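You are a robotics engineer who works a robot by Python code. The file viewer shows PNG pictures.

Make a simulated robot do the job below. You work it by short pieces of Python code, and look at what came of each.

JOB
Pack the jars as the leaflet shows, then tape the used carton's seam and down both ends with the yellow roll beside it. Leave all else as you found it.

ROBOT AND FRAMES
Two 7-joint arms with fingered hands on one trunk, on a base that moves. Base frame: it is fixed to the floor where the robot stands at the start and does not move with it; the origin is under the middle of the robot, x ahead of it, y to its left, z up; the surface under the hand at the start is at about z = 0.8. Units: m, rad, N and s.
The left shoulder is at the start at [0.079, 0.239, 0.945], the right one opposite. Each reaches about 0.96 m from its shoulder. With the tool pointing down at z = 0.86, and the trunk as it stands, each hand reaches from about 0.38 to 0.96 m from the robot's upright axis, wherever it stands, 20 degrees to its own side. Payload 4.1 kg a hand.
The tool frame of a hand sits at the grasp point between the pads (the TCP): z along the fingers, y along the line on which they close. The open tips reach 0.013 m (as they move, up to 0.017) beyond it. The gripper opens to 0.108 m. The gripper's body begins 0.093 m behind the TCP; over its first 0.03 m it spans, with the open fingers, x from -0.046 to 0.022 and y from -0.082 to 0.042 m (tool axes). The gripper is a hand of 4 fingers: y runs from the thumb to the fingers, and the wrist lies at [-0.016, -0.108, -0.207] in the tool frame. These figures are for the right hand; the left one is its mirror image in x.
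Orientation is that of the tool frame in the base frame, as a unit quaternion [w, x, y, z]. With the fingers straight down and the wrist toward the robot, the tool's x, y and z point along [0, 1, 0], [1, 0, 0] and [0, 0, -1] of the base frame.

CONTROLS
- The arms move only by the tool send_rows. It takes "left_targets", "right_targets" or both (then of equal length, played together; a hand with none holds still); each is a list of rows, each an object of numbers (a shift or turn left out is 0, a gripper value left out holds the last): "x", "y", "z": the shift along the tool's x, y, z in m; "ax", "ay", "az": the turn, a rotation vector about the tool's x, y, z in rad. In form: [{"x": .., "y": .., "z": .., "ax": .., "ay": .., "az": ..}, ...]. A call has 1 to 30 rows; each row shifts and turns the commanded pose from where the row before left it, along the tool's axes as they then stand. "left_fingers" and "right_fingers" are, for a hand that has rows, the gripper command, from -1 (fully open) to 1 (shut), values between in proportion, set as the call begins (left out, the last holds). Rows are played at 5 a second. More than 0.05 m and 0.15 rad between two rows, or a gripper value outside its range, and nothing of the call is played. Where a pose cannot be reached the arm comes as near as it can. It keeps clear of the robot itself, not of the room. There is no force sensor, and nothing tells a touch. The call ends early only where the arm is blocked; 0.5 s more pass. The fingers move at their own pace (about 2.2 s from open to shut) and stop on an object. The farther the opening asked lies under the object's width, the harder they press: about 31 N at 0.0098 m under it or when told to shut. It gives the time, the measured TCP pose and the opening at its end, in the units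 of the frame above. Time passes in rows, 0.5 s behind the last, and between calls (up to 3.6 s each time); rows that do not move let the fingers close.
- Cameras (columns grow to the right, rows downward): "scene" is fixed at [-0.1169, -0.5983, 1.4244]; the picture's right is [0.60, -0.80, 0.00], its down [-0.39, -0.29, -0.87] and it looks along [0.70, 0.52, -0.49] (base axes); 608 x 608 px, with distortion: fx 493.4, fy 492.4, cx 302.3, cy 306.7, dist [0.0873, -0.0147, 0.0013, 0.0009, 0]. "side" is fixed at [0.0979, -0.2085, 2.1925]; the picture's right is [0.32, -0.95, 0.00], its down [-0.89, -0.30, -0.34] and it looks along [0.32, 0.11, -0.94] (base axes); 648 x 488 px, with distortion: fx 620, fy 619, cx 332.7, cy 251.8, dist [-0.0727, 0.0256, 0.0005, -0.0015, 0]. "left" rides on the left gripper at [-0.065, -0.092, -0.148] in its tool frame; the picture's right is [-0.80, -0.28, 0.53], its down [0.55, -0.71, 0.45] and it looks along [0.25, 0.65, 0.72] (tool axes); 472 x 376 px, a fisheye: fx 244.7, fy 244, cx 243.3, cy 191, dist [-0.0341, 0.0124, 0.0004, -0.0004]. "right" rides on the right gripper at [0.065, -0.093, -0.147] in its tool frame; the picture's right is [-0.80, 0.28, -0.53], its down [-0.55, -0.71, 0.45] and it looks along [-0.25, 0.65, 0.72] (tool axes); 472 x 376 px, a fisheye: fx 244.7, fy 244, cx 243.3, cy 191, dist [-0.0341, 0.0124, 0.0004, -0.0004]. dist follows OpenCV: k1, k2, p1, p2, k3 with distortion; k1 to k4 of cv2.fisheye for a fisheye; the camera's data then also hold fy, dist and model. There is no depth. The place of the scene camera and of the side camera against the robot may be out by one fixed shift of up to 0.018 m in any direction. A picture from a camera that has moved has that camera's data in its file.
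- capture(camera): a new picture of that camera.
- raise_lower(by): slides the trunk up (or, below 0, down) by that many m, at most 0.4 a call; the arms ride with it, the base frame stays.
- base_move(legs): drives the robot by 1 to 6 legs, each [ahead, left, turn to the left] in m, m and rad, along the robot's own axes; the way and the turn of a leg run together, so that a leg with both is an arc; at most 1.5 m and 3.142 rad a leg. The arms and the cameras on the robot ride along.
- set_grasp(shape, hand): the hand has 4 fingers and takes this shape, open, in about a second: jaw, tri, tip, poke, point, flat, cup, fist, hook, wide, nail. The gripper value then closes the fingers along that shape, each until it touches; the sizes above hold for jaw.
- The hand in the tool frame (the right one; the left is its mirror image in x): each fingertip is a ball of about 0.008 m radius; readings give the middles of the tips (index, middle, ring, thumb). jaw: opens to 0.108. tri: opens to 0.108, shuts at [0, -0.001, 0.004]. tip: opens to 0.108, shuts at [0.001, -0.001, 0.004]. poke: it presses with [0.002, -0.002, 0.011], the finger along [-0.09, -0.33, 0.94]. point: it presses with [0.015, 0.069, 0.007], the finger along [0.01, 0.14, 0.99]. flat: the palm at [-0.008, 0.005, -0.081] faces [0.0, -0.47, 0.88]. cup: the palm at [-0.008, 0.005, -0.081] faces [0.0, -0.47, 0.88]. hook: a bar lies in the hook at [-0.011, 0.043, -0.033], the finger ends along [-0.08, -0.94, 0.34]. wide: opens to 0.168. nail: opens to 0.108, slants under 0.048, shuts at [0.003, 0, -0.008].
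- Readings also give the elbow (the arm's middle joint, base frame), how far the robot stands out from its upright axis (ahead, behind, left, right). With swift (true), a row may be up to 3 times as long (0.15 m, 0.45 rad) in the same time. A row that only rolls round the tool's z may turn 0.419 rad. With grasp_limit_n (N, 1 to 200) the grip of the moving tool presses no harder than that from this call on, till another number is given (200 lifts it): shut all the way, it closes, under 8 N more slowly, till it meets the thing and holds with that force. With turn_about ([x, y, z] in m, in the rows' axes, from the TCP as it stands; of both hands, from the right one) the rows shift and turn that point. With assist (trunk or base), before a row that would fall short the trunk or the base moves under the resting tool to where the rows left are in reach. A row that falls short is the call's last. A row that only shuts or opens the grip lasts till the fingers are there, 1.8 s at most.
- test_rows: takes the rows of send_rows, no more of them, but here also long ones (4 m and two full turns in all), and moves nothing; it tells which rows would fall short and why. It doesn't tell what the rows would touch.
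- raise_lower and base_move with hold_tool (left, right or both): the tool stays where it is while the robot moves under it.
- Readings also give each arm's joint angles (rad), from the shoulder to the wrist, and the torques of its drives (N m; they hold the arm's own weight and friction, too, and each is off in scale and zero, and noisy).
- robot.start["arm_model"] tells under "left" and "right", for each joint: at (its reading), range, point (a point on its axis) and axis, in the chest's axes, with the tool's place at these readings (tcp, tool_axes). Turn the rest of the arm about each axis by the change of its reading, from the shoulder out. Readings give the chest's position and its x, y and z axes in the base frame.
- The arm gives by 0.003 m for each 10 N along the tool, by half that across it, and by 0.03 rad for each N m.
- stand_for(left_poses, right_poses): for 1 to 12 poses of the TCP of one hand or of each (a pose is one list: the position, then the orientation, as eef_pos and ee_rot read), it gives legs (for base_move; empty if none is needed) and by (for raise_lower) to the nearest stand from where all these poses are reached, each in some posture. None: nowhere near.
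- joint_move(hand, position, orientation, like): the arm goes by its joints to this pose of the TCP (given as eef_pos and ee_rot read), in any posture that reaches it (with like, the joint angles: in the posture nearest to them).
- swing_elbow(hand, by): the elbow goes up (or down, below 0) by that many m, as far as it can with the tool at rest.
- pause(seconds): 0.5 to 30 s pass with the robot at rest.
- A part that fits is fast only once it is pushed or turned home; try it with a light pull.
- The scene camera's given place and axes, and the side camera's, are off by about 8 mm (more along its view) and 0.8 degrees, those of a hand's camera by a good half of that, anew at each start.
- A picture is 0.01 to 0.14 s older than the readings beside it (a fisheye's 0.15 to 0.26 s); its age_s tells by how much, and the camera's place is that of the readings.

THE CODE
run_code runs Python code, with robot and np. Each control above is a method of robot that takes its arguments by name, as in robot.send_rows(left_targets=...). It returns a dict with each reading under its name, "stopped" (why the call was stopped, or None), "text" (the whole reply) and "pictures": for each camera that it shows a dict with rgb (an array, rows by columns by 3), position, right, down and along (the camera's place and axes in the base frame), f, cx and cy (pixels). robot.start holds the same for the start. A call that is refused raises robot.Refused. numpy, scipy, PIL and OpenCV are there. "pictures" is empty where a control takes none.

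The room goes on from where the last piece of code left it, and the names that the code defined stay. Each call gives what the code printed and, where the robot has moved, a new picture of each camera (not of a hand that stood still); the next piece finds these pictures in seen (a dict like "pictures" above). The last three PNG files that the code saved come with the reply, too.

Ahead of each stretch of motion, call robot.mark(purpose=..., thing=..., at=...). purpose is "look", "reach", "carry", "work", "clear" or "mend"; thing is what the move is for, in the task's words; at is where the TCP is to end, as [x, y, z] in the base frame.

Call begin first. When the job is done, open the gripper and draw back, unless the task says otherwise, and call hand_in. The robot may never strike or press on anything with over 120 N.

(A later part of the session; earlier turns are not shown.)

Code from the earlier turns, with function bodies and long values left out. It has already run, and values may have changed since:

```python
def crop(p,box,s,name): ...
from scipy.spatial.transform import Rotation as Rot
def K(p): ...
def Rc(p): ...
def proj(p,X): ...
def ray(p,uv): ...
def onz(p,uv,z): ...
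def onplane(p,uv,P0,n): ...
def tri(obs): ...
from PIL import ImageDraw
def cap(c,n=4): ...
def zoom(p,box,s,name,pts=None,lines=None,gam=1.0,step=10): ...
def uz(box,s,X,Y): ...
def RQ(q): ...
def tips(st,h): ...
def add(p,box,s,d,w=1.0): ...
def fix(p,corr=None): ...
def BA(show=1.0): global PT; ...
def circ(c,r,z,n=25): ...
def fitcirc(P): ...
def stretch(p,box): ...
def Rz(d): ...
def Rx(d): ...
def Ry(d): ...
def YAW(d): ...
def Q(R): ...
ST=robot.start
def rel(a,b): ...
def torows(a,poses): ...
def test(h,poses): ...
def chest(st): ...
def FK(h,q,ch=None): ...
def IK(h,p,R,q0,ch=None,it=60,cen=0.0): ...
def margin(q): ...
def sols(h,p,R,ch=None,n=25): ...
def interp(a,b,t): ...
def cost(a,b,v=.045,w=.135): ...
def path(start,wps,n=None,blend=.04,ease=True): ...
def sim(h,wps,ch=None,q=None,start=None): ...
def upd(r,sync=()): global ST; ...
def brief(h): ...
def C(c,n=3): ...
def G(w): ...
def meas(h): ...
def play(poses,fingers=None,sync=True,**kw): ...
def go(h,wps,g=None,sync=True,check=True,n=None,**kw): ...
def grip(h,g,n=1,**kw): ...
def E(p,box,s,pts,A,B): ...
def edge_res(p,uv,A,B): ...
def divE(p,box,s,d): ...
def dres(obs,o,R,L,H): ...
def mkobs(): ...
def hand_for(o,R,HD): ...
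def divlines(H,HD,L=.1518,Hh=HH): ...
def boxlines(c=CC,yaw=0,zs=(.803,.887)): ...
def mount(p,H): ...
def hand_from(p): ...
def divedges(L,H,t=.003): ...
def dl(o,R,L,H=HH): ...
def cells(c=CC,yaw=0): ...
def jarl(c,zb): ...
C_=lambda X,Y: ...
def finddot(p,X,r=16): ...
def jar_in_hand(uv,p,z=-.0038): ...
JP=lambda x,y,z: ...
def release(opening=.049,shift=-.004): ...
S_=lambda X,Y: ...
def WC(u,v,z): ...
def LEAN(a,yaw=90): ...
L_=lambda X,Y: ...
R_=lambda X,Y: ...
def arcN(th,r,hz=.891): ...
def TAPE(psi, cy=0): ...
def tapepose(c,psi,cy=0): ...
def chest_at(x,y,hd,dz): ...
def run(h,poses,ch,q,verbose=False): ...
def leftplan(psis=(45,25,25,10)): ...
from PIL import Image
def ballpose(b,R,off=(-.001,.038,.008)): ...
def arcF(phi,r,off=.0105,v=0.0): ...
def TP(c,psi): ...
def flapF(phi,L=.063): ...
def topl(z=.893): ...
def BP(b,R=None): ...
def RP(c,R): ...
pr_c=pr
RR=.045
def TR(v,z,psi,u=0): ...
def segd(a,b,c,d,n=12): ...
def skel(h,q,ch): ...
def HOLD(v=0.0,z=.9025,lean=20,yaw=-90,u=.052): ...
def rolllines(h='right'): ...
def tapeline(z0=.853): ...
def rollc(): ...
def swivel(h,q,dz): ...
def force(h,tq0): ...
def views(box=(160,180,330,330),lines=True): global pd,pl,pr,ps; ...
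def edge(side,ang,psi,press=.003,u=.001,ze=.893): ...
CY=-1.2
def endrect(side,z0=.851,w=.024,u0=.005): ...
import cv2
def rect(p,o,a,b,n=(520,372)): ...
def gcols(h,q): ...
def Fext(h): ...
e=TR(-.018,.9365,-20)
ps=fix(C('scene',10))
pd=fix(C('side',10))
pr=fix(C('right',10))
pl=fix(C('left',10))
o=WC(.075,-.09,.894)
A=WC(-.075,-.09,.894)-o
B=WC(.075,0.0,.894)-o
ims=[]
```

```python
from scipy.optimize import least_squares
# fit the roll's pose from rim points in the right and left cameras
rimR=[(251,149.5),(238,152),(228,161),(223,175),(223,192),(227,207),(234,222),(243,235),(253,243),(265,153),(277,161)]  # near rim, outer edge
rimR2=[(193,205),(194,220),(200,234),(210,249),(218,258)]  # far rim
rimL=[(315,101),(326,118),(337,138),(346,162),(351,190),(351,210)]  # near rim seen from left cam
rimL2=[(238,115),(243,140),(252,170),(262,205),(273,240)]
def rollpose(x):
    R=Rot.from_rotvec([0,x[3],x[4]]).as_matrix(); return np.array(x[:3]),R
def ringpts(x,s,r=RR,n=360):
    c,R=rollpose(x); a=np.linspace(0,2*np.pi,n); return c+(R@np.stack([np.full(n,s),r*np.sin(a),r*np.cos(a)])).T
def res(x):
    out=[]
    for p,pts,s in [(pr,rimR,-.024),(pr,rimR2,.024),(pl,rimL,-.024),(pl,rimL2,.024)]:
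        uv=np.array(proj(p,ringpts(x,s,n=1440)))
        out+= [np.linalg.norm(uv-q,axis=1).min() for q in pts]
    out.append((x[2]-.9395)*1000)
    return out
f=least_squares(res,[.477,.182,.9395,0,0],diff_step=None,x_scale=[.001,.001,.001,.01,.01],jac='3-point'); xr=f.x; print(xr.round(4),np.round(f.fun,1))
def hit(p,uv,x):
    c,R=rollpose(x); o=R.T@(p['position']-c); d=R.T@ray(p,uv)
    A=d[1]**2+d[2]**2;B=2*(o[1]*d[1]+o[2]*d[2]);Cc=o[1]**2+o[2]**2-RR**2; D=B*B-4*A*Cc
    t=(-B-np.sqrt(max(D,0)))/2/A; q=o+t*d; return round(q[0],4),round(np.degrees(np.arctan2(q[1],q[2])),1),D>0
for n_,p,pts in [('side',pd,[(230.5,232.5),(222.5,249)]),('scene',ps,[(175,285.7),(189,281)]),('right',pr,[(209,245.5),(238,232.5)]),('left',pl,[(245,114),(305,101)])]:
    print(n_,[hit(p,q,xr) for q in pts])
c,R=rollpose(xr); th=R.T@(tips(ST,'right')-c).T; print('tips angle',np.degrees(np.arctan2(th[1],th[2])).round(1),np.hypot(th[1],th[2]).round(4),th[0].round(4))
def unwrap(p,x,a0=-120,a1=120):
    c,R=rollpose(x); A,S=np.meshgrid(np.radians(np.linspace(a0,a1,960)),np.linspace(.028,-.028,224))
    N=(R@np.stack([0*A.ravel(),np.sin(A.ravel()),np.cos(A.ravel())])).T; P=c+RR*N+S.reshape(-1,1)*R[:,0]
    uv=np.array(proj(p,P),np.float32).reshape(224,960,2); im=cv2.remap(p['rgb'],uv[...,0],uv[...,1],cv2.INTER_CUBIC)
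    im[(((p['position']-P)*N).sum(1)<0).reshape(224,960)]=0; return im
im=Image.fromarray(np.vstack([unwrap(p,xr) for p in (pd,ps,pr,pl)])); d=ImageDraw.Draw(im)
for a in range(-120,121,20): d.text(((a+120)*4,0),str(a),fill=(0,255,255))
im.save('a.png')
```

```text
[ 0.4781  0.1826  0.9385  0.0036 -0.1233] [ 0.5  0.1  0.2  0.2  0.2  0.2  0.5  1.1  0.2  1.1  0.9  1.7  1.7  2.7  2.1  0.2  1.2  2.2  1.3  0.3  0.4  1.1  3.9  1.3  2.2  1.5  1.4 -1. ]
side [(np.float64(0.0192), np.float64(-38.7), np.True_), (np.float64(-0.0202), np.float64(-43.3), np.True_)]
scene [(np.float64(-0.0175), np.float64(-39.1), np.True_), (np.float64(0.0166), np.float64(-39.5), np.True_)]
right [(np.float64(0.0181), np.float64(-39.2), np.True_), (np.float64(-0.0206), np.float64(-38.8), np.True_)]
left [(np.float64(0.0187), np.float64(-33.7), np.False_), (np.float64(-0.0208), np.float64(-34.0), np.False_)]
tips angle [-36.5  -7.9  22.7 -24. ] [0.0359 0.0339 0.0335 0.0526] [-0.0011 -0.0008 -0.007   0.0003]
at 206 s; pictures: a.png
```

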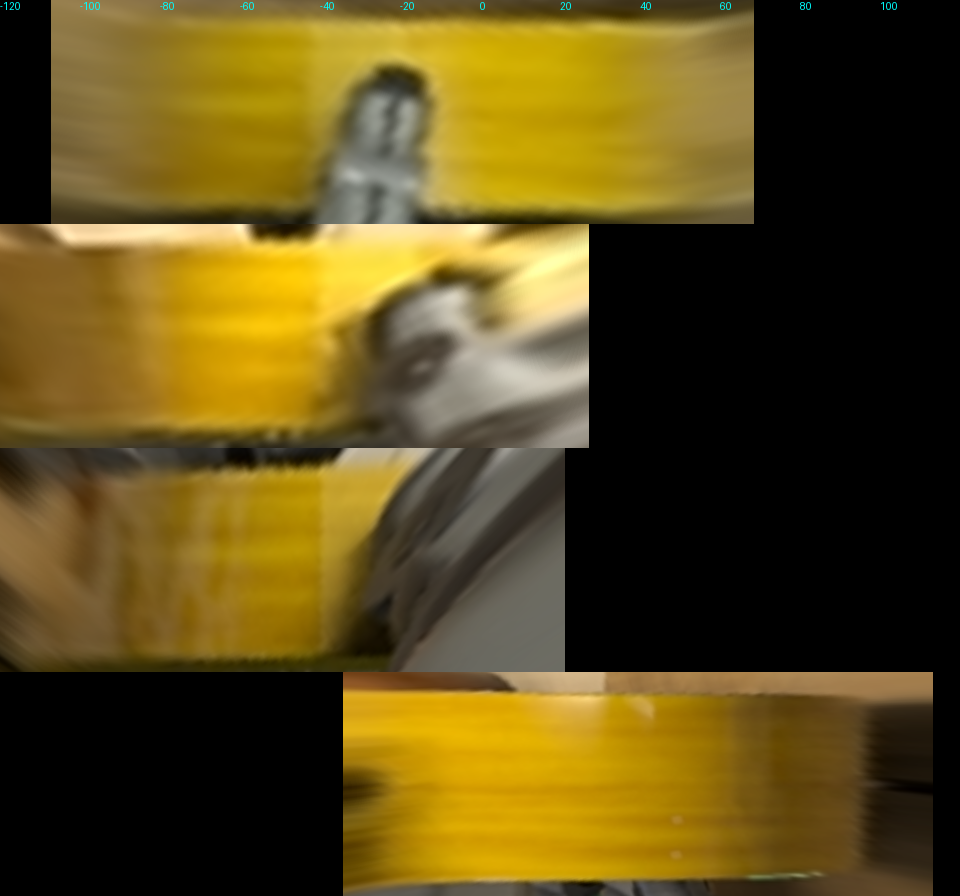

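```python
def unwrapflat(p,c=(.665,.281),a0=-240,a1=0):
    A,Z=np.meshgrid(np.radians(np.linspace(a0,a1,960)),np.linspace(.853,.797,224))
    N=np.stack([np.cos(A.ravel()),np.sin(A.ravel()),0*A.ravel()],1); P=np.array([c[0],c[1],0])+RR*N+np.outer(Z.ravel(),[0,0,1])
    uv=np.array(proj(p,P),np.float32).reshape(224,960,2); im=cv2.remap(p['rgb'],uv[...,0],uv[...,1],cv2.INTER_CUBIC)
    im[(((p['position']-P)*N).sum(1)<0).reshape(224,960)]=0; return im
P0={k:fix({**v,'cam':k}) for k,v in robot.start['pictures'].items()}
im=Image.fromarray(np.vstack([unwrapflat(p) for p in (P0['scene'],P0['side'],P0['right'],pr_c)])); d=ImageDraw.Draw(im)
for a in range(-240,1,20): d.text(((a+240)*4,0),str(a),fill=(0,255,255))
im.save('a.png')
zoom(pr_c,(175,175,285,290),8,'b.png',gam=.6)
uv=proj(P0['side'],[[.665,.281,.83]])[0].astype(int); zoom(P0['side'],(uv[0]-30,uv[1]-30,uv[0]+30,uv[1]+30),15,'c.png',step=5)
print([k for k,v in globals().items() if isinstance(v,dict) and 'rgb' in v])
```

```text
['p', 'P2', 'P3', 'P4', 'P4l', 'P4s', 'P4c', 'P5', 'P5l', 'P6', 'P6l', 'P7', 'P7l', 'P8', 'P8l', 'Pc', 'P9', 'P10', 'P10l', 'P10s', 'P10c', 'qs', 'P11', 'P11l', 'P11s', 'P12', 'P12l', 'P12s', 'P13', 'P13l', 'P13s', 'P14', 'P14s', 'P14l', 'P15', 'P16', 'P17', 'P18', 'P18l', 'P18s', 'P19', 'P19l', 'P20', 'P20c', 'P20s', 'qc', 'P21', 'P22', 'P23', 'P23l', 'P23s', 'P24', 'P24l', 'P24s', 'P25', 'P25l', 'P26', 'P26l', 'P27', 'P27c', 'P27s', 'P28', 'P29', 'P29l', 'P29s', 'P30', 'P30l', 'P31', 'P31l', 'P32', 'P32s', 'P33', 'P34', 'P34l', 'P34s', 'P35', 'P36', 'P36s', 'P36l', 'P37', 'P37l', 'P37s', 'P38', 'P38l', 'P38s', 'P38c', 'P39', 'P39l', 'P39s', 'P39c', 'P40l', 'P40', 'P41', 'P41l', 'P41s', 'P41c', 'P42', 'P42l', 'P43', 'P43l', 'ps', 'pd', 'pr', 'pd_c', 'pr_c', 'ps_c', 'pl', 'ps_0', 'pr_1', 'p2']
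at 206 s; pictures: a.png, b.png, c.png
```

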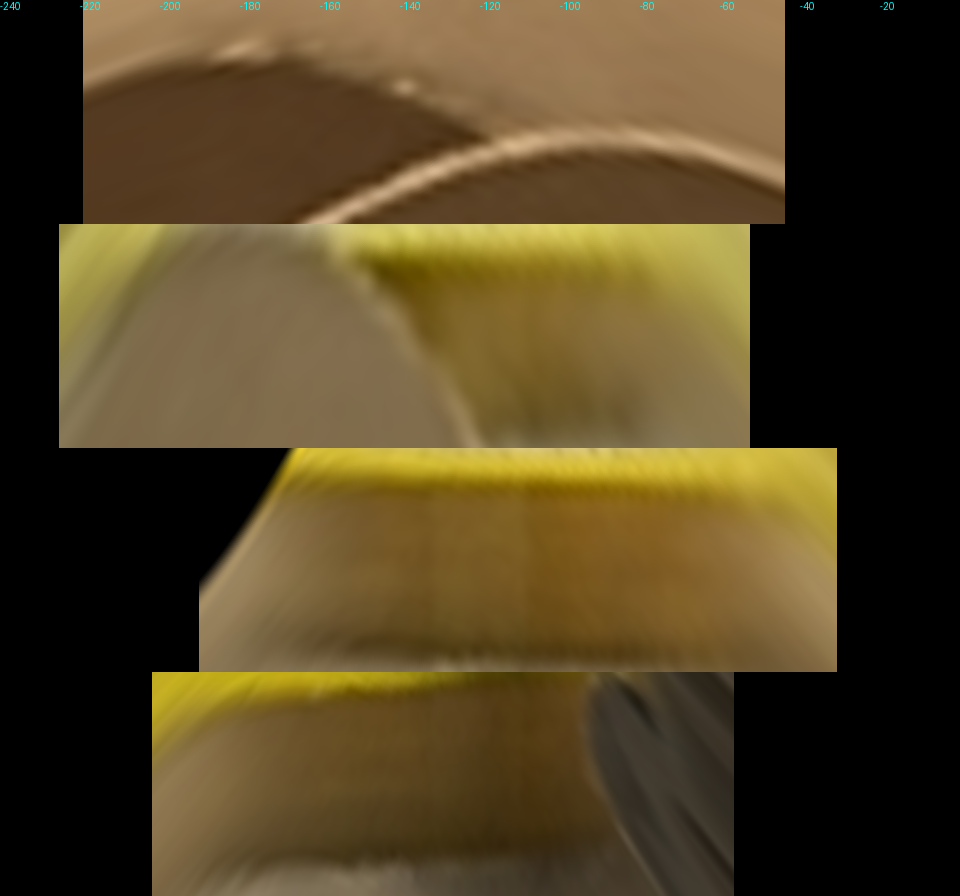

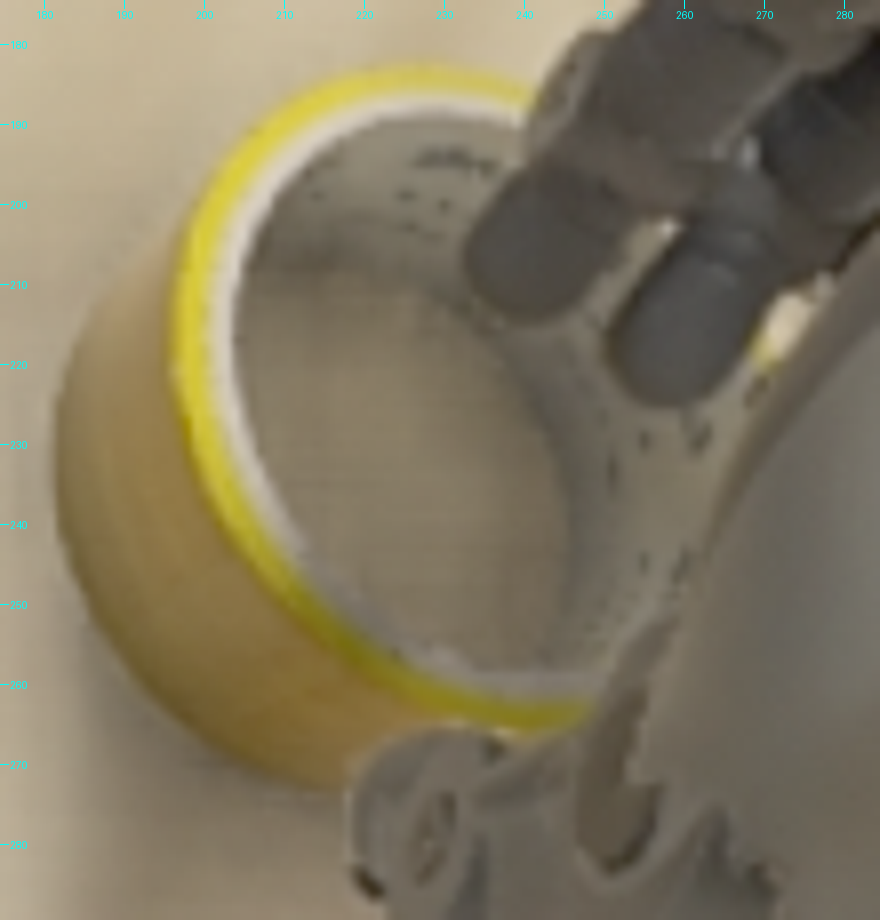

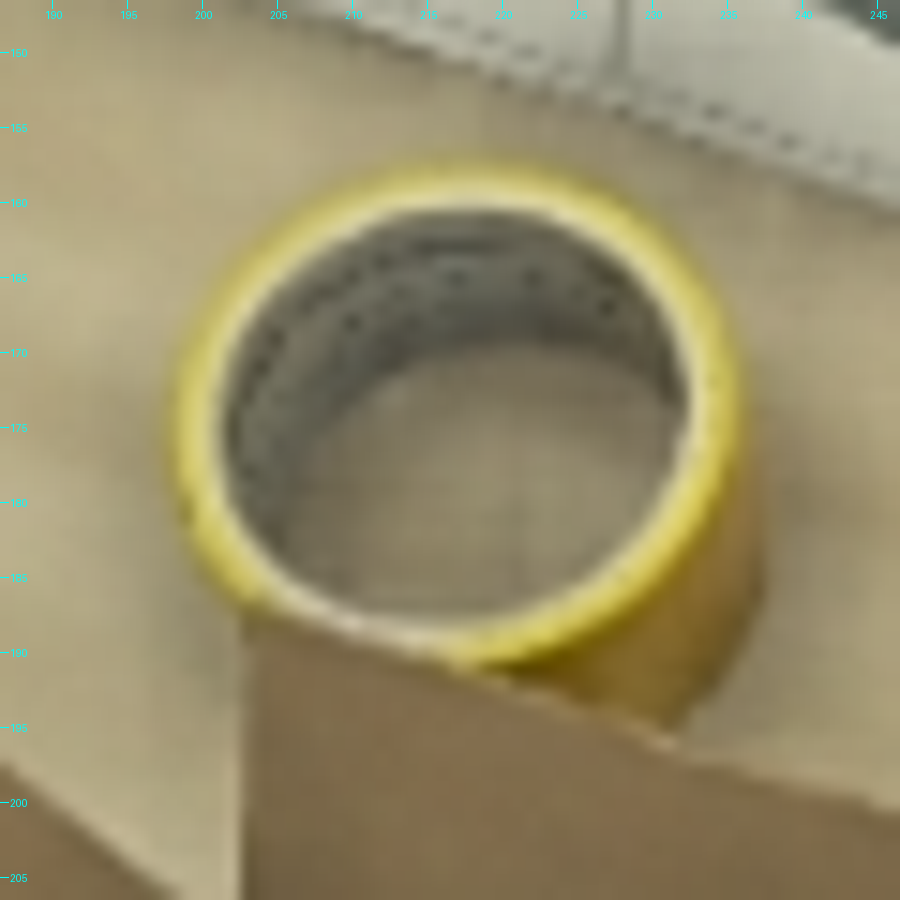

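```python
def rl(x): return [ringpts(x,-.024,n=33),ringpts(x,.024,n=33),ringpts(x,-.024,.038,33)]
x2=[.4775,.182,.9395,0,-.02]
def two(p,box,s,xs):
    ims=[]
    for x in xs:
        zoom(p,box,s,'t.png',lines=rl(x)); ims.append(np.array(Image.open('t.png')))
    return np.hstack(ims)
Image.fromarray(two(pd,(188,212,248,272),8,[xr,x2])).save('a.png')
Image.fromarray(two(pl,(225,80,375,260),3.4,[xr,x2])).save('b.png')
Image.fromarray(two(pr,(180,135,290,275),4.5,[xr,x2])).save('c.png')
```

```text
at 206 s; pictures: b.png, t.png, c.png
```

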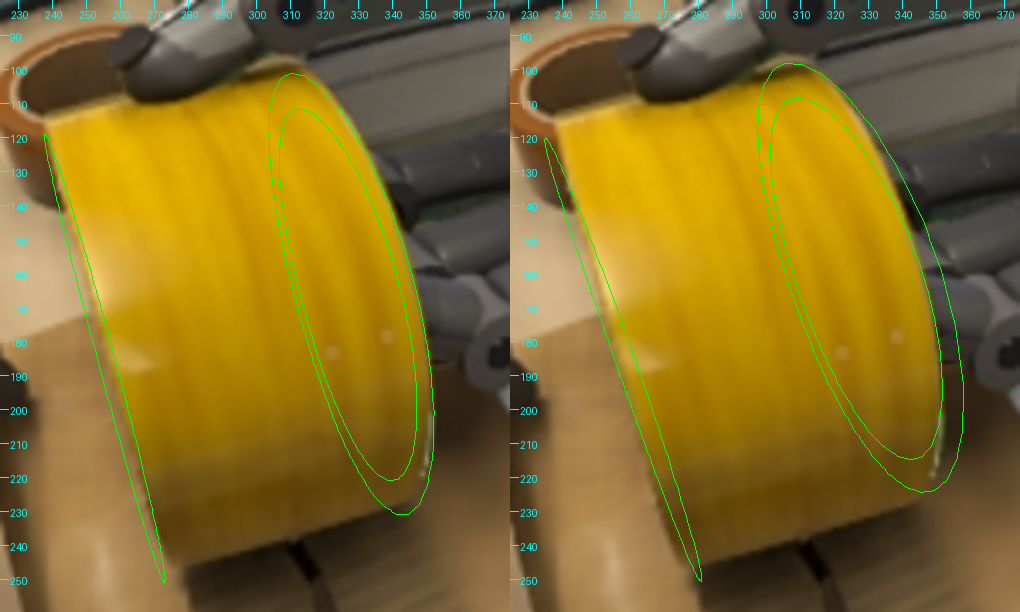

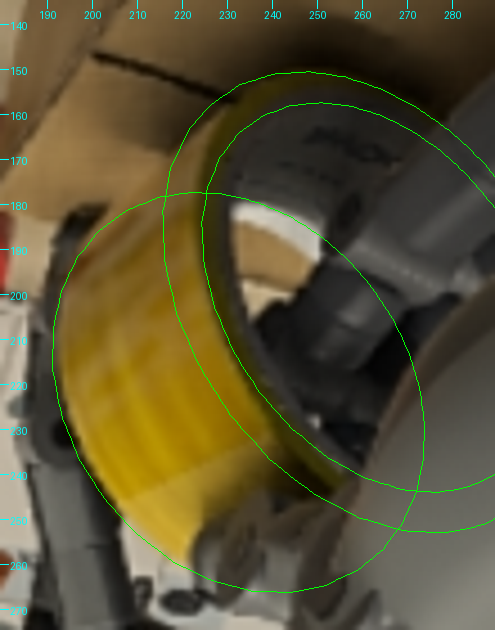

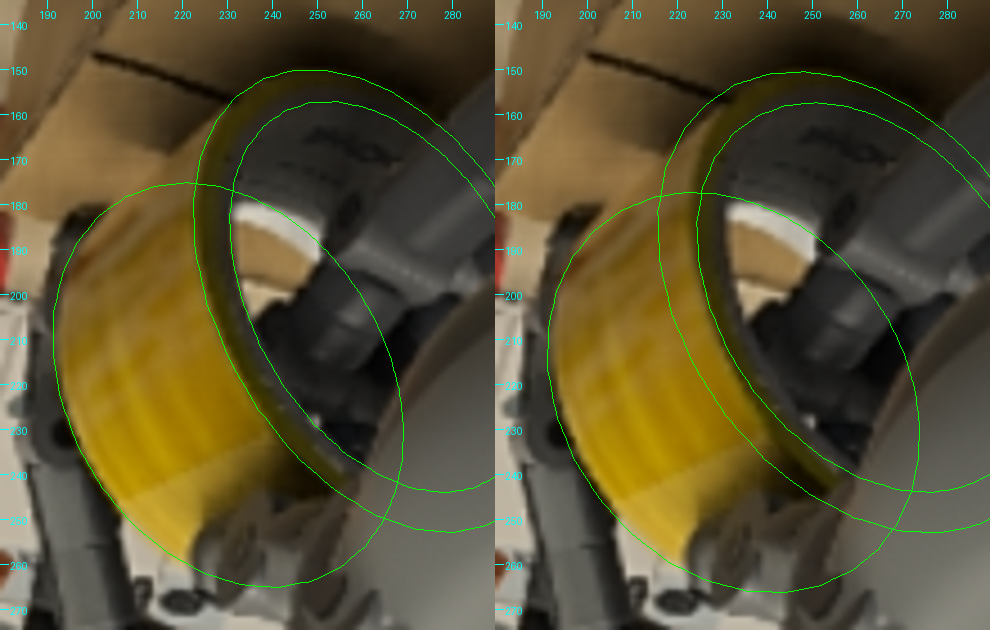

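```python
def relfrom(x):
    p,R=meas('right'); c,Rr=rollpose(x); a=R.T@Rr[:,0]; ax=np.cross([0,0,1],a)
    return R.T@(c-p),Rot.from_rotvec(ax/np.linalg.norm(ax)*np.arcsin(np.linalg.norm(ax))).as_matrix()
RCn,Rrel=relfrom(xr); print(RCn,np.degrees(Rot.from_matrix(Rrel).as_rotvec()))
def TRn(v,z,psi,u=0):
    R=TAPE(psi,CY)@Rrel.T; return (WC(u,v,z)-R@RCn,R)
w=[TRn(-.035,.9368,-37,.002)+(.008,.004),TRn(-.047,.937,-54,.001)+(.008,.004),TRn(-.059,.9375,-72)+(.008,)]
robot.mark(purpose='mend',thing='yellow roll',at=w[-1][0].tolist())
go('right',w,sync=False)
print(ST['right_fingertips'],Fext('right'),Fext('left'))
p,R=meas('right'); c=p+R@RCn; a=R@Rrel[:,2]; xp=[*c,-np.arcsin(a[2]),np.arctan2(a[1],a[0])]; print(np.round(xp,4))
ps=fix(C('scene',4)); pd=fix(C('side',4)); pr=fix(C('right',4)); pl=fix(C('left',4))
zoom(pl,(190,50,420,330),3.5,'a.png',lines=rl(xp)+[topl()]); zoom(pr,(170,90,310,280),5,'b.png',lines=rl(xp),gam=.8); zoom(pd,(165,200,285,305),8,'c.png',lines=rl(xp)+[topl()])
```

```text
[-0.0034  0.0364  0.0047] [1.3633 5.4038 0.    ]
right t 208.4 pos [0.4693, 0.11, 0.9439] err mm [ 0.3 -0.3 -1.2] rot err deg [0.  0.1 0.2] w 0.0038 q [1.21, 0.649, -1.892, 1.97, -0.702, -1.119, 0.246] elbow [0.2979, -0.2984, 1.1072] stopped None
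[[0.0075, 0.0076, 0.004], [-0.0091, 0.0039, 0.0048], [-0.0275, 0.0107, -0.0012], [-0.0002, -0.0125, 0.0018]] [-0.3 -0.5  1.4] [ 0.6 -1.5  7.7]
[ 0.4734  0.1458  0.9363  0.0019 -0.0175]
at 208 s; pictures: scene, right, side, a.png, b.png, c.png
```

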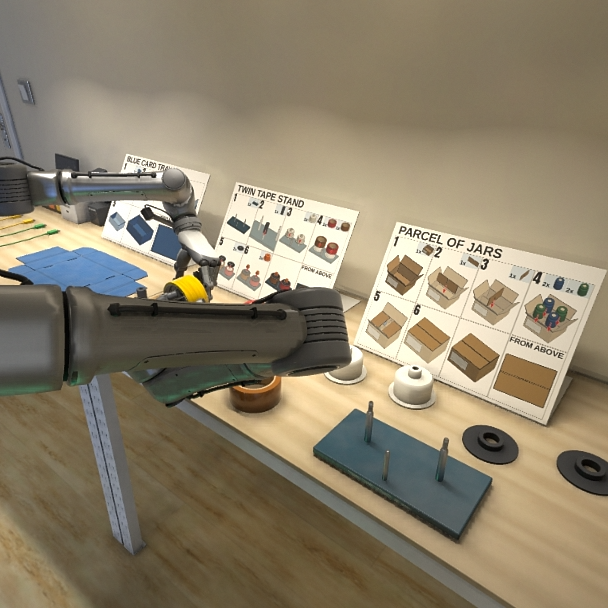

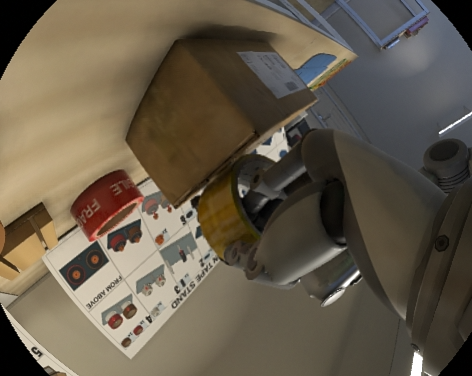

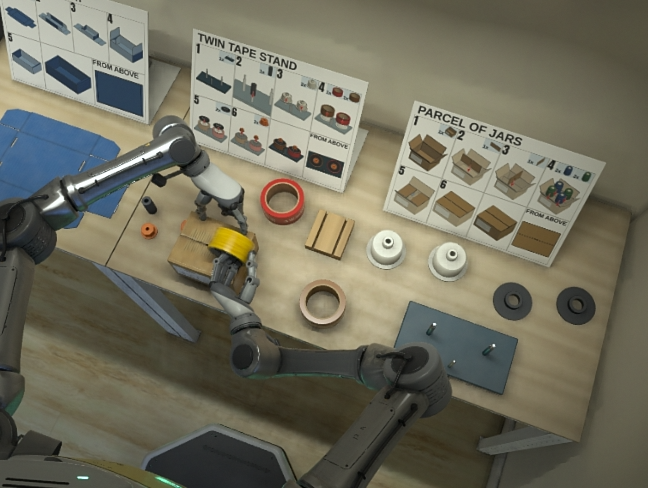

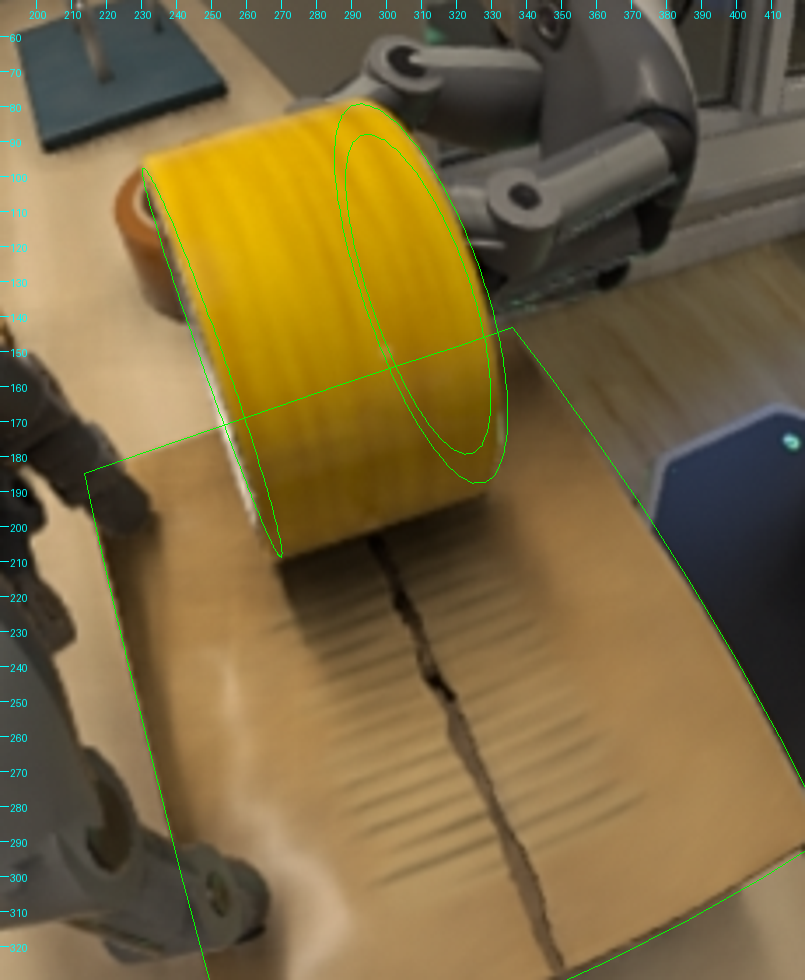

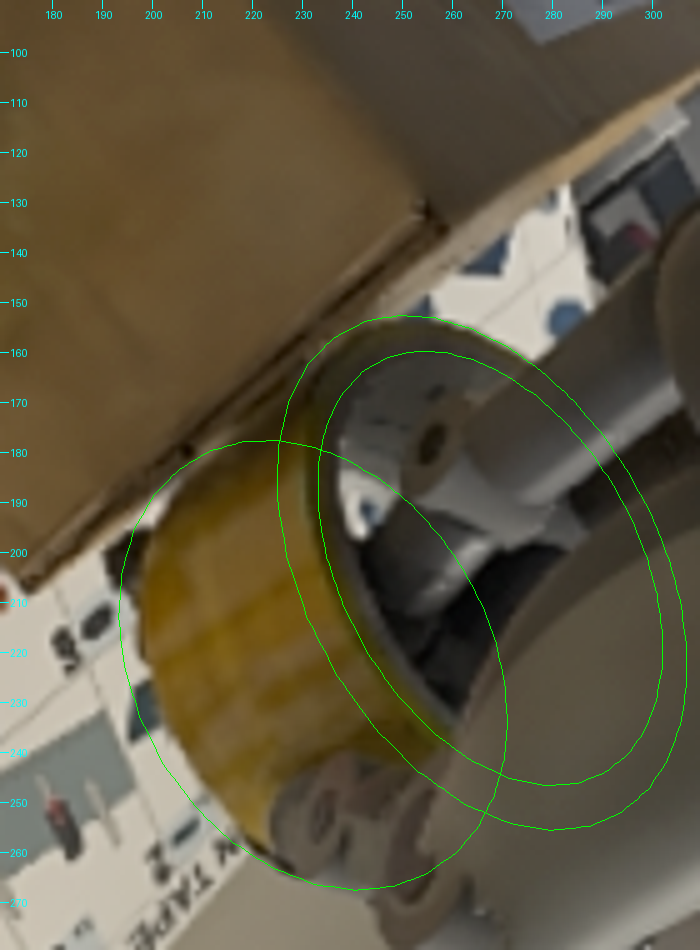

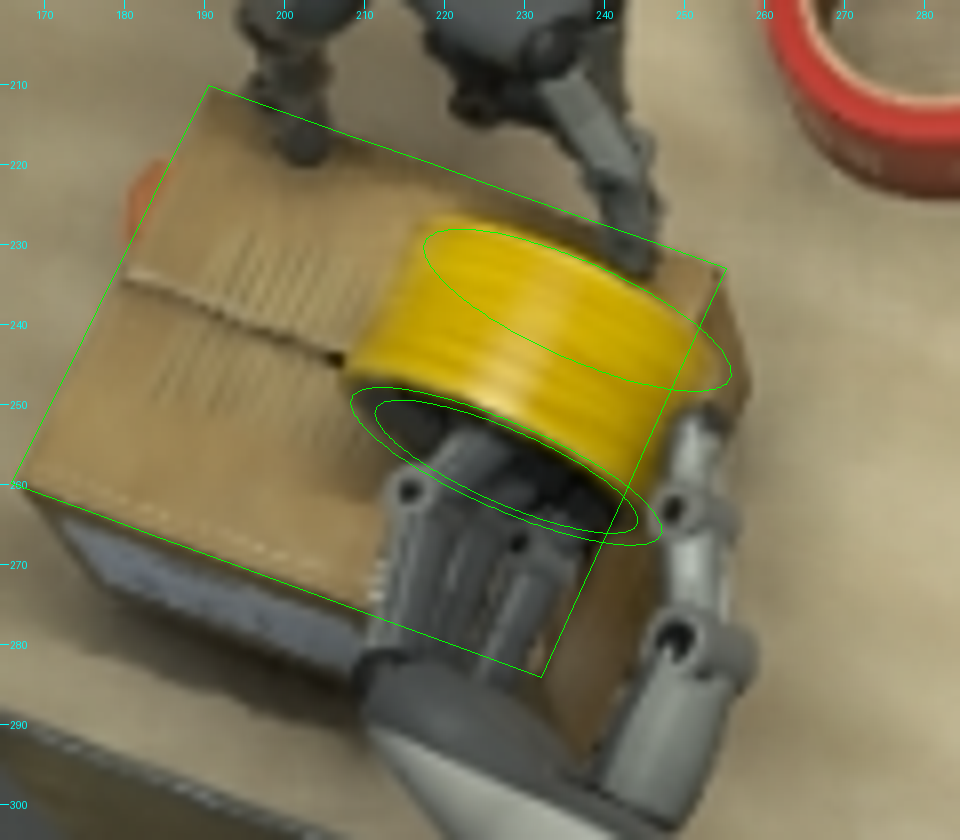

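```python
def fitroll(obs,x0,zc=None,wz=1000):
    def res(x):
        out=[]
        for p,pts,s,wt in obs:
            uv=np.array(proj(p,ringpts(x,s,n=1440))); out+=[wt*np.linalg.norm(uv-q,axis=1).min() for q in pts]
        if zc: out+= [(x[2]-zc)*wz,x[3]*40]
        return out
    f=least_squares(res,x0,x_scale=[.001,.001,.001,.01,.01],jac='3-point'); print(f.x.round(4),np.round(f.fun,1)); return f.x
xr=fitroll([(pr,[(251,152.5),(240,156),(233,165),(230,178),(230.5,195),(234,210),(241,224),(250,236),(265,156.5)],-.024,1),(pr,[(197,210),(200,228),(207,243),(218,255)],.024,1),
  (pl,[(300,81),(313,97),(323,118),(330,142),(333,165)],-.024,.5),(pl,[(230,97),(238,122),(250,160),(263,198)],.024,.5)],xp,.9392)
c,Rr=rollpose(xr); yaw=np.degrees(xr[4]); print(yaw)
RC=np.array([-.007,.038,.002])
def HP(c,psi,yaw): R=TAPE(psi,yaw); return (c-R@RC,R)
w=[HP(c,-70,yaw)+(.004,.001)]+[HP(c,ps_,yaw)+(.02,.004) for ps_ in (-50,-30,-10,10)]
robot.mark(purpose='mend',thing='yellow roll',at=w[-1][0].tolist())
grip('right',G(.045))
go('right',w)
print(ST['right_fingertips'],Fext('right'),Fext('left'))
ps=fix(C('scene',4)); pd=fix(C('side',4)); pr=fix(C('right',4)); pl=fix(C('left',4))
zoom(pl,(190,50,420,330),3.5,'a.png',lines=rl(xr)+[topl()]); zoom(pr,(170,110,310,290),5,'b.png',lines=rl(xr),gam=.8); zoom(ps,(135,255,245,375),8,'c.png')
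```

```text
[ 0.4746  0.1495  0.9381  0.002  -0.0352] [ 0.9  1.   0.2  0.6  0.3  0.6  0.6  0.6  0.6  0.4  0.6  0.4  0.8  0.4  0.1  0.3  0.7  1.   0.4  0.8  0.4  0.2 -1.1  0.1]
-2.014465353441567
right t 210.2 pos [0.4694, 0.1099, 0.9441] err mm [ 0.4 -0.4 -1. ] rot err deg [-0.   0.1  0.1] w 0.0453 q [1.211, 0.649, -1.892, 1.972, -0.702, -1.119, 0.246] elbow [0.2979, -0.2984, 1.1072] stopped None
[[0.0094, 0.0294, 0.0038], [-0.0095, 0.0304, 0.0053], [-0.0268, 0.0314, 0.0004], [-0.0031, -0.0308, 0.0025]]
right t 213.6 pos [0.4722, 0.1509, 0.9786] err mm [-0.4  1.6  1.9] rot err deg [ 0.  -0.2  0.1] w 0.0456 q [1.843, 0.209, -2.018, 2.005, 0.799, -1.522, -0.766] elbow [0.3269, -0.072, 1.2937] stopped None
[[0.0079, 0.0307, 0.0037], [-0.0095, 0.0304, 0.0053], [-0.0268, 0.0314, 0.0004], [-0.0031, -0.0308, 0.0025]] [ 3.7 -0.1  1.5] [ 0.1 -4.2  7.4]
at 214 s; pictures: scene, right, side, a.png, b.png, c.png
```

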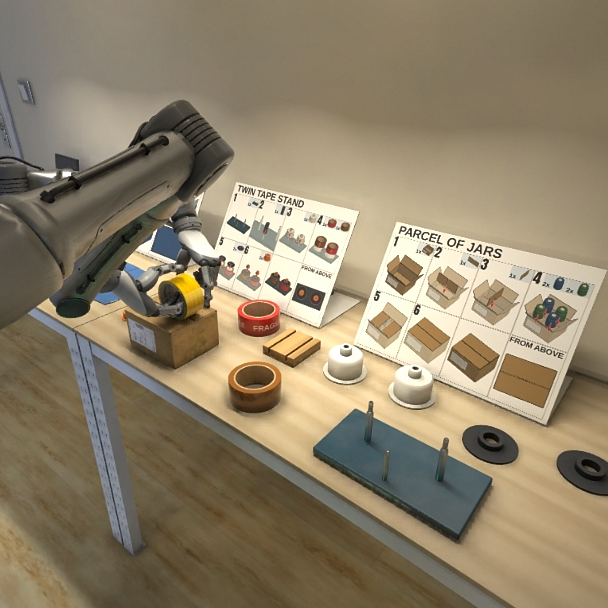

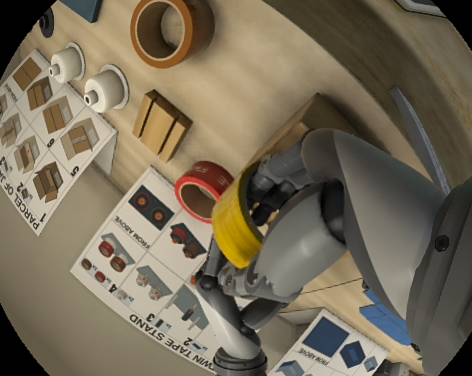

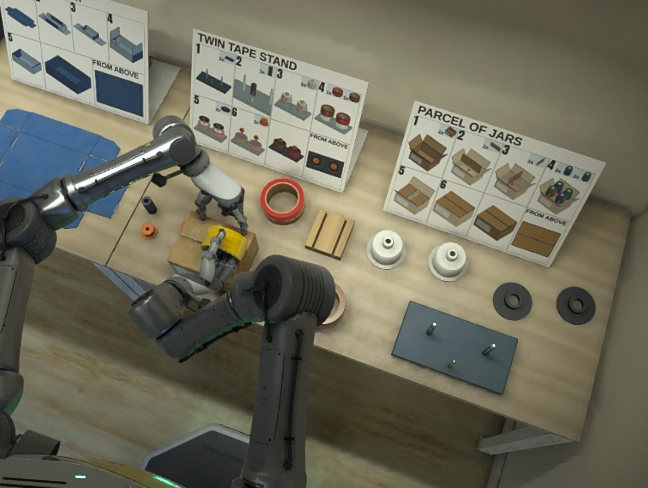

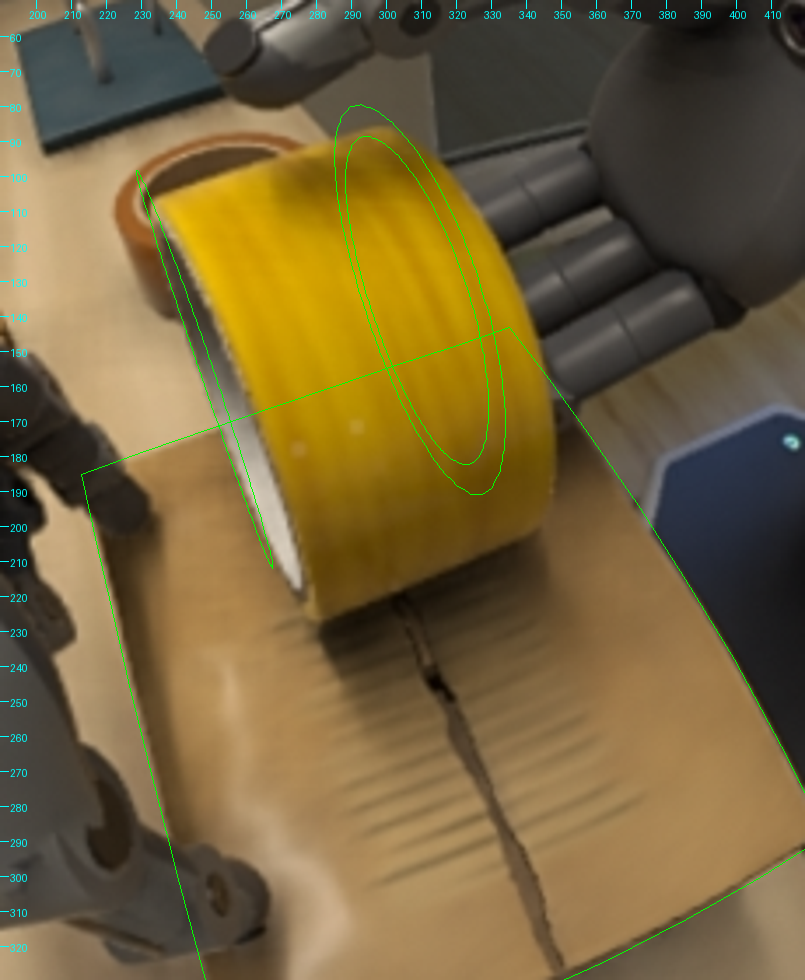

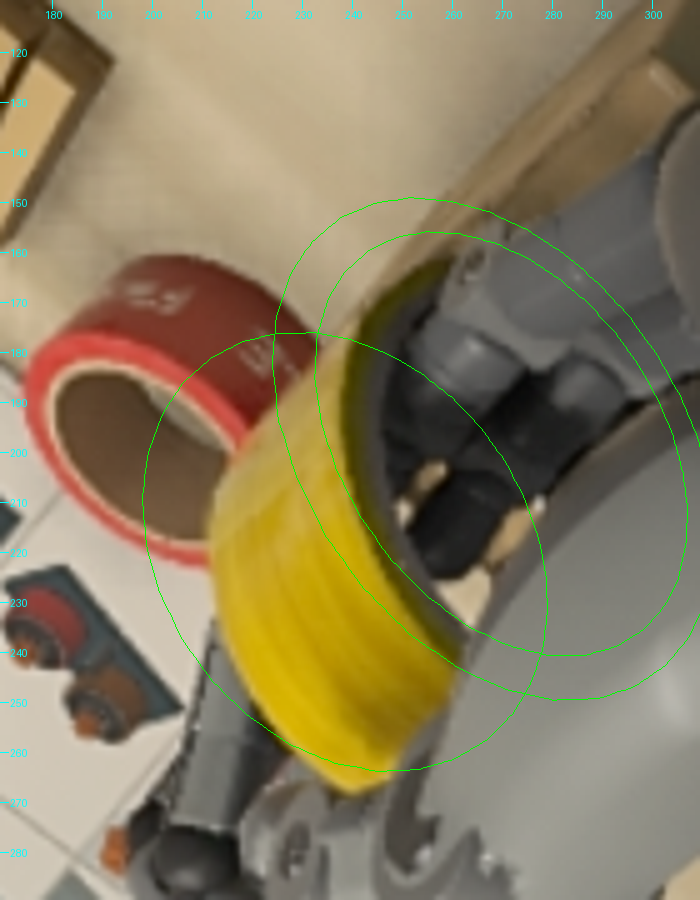

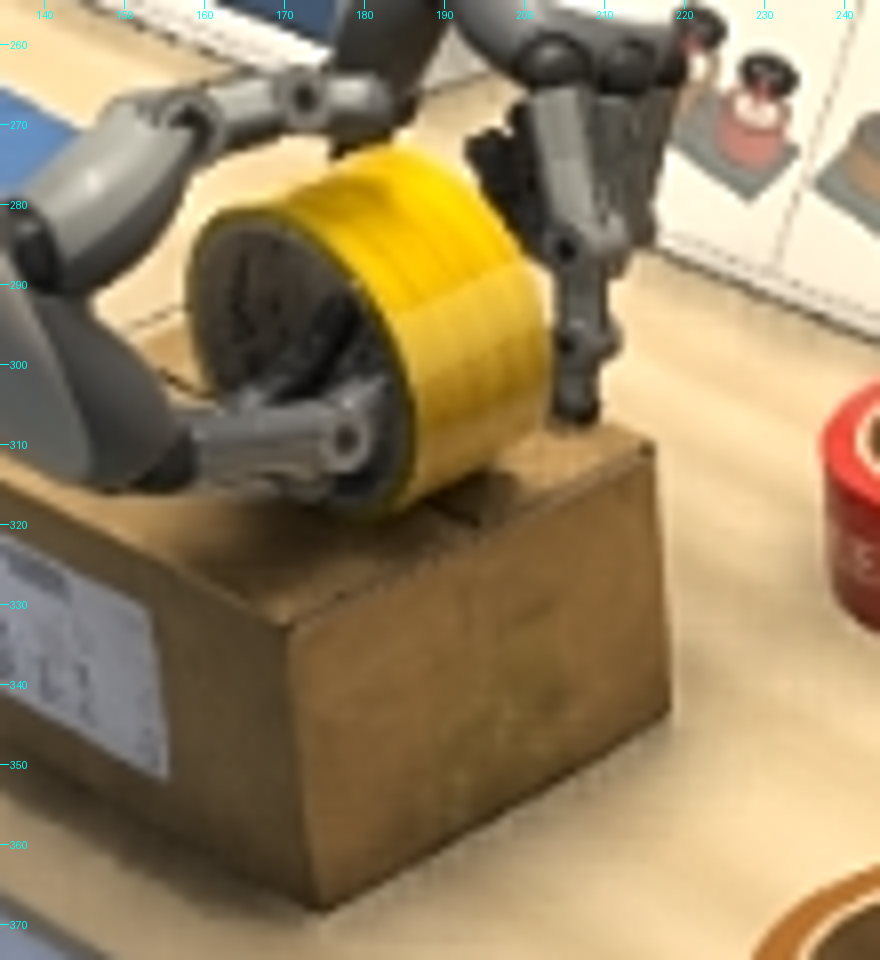

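```python
xr=fitroll([(pr,[(256,161.5),(246,167),(239,178),(237.5,192),(240,207),(246,221),(255,234)],-.024,1),(pr,[(211,215),(213,232),(220,248),(232,263)],.024,1),
  (pl,[(305,88),(320,103),(334,127),(344,155),(348,182)],-.024,.5),(pl,[(234,108),(247,131),(260,166),(271,200),(278,221)],.024,.5),
  (ps,[(158,292),(160,283),(167,280),(177,286),(184,297),(186.5,308),(183,317),(172,317),(161,305)],-.024,1.)],[.472,.16,.939,0,.05],.9392)
im=Image.fromarray(np.vstack([unwrap(p,xr,-160,80) for p in (pd,ps,pr)])); d=ImageDraw.Draw(im)
for a in range(-160,81,20): d.text(((a+160)*4,0),str(a),fill=(0,255,255))
im.save('a.png')
zoom(pd,(165,200,285,305),8,'c.png',lines=rl(xr)+[topl()])
c,R=rollpose(xr); th=R.T@(tips(ST,'right')-c).T; print('tips angle',np.degrees(np.arctan2(th[1],th[2])).round(1),np.hypot(th[1],th[2]).round(4),th[0].round(4))
```

```text
[ 0.4741  0.1639  0.9383 -0.0082  0.0038] [ 0.2  0.4  0.7  0.1  0.2  0.6  1.2  0.2  0.5  0.5  0.4  0.1  0.5  0.5  0.3  0.2  0.1  0.3  0.1  0.2  0.6  0.4  0.2  1.1  1.1  0.7  0.1  1.5  0.8  0.1 -0.9
 -0.3]
tips angle [-66.3 -46.   59.   -3.8] [0.0286 0.0126 0.0093 0.0703] [ 0.0014  0.0036 -0.0006  0.0013]
at 214 s; pictures: a.png, c.png
```

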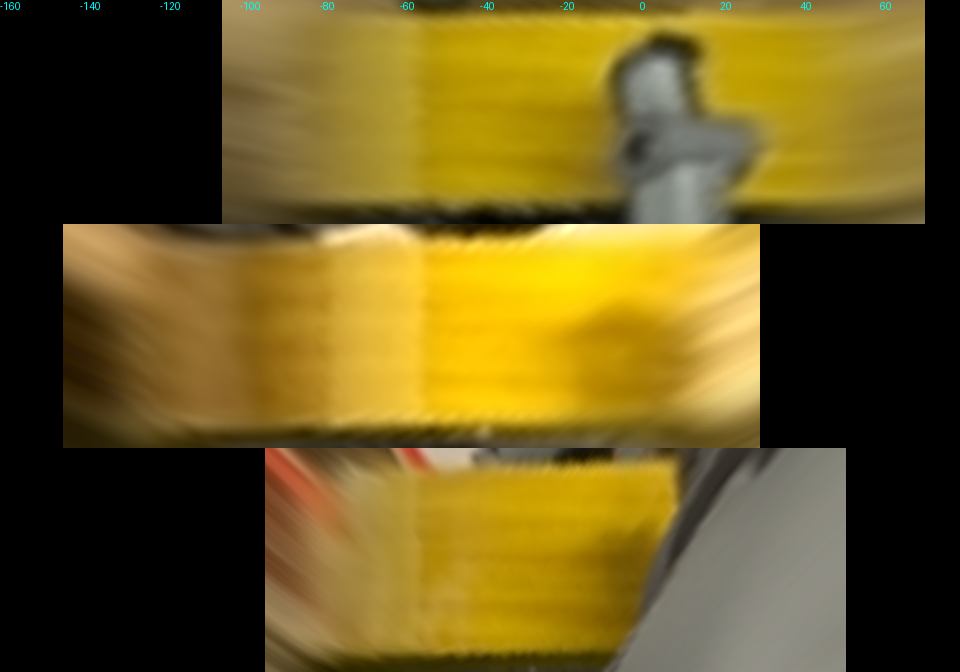

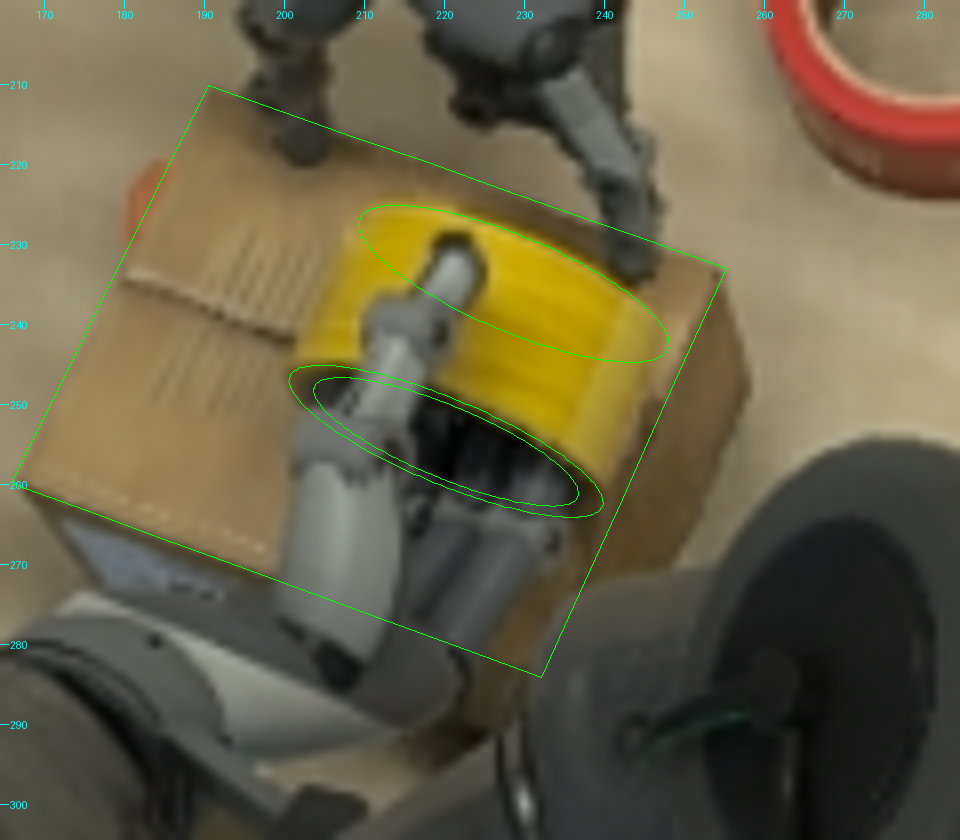

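```python
grip('right',1,grasp_limit_n=60)
print(Fext('right'))
ps=fix(C('scene',4)); pd=fix(C('side',4)); pr=fix(C('right',4)); pl=fix(C('left',4))
p,R=meas('right'); c=p+R@np.array([-.0075,.0365,.002]); a=R[:,2]; xp=[*c,-np.arcsin(a[2]),np.arctan2(a[1],a[0])]; print(np.round(xp,4))
zoom(pl,(190,50,420,330),3.5,'a.png',lines=rl(xp)+[topl()]); zoom(pr,(170,110,310,290),5,'b.png',lines=rl(xp),gam=.8); zoom(ps,(135,255,245,375),8,'c.png',lines=rl(xp))
```

```text
right t 216.1 pos [0.4727, 0.1514, 0.9793] err mm [0.1 2.1 2.6] rot err deg [ 0.2 -0.3 -0.2] w 0.0058 q [1.843, 0.211, -2.016, 2.007, 0.799, -1.522, -0.764] elbow [0.3269, -0.072, 1.2937] stopped None
[[0.0081, 0.0121, 0.0023], [-0.0113, 0.0035, 0.003], [-0.0267, 0.0058, -0.0004], [0.0014, -0.0114, 0.003]]
[ 1.9 -0.7  5.1]
[ 0.4749  0.1525  0.9421 -0.0043 -0.0388]
at 216 s; pictures: scene, right, side, a.png, b.png, c.png
```

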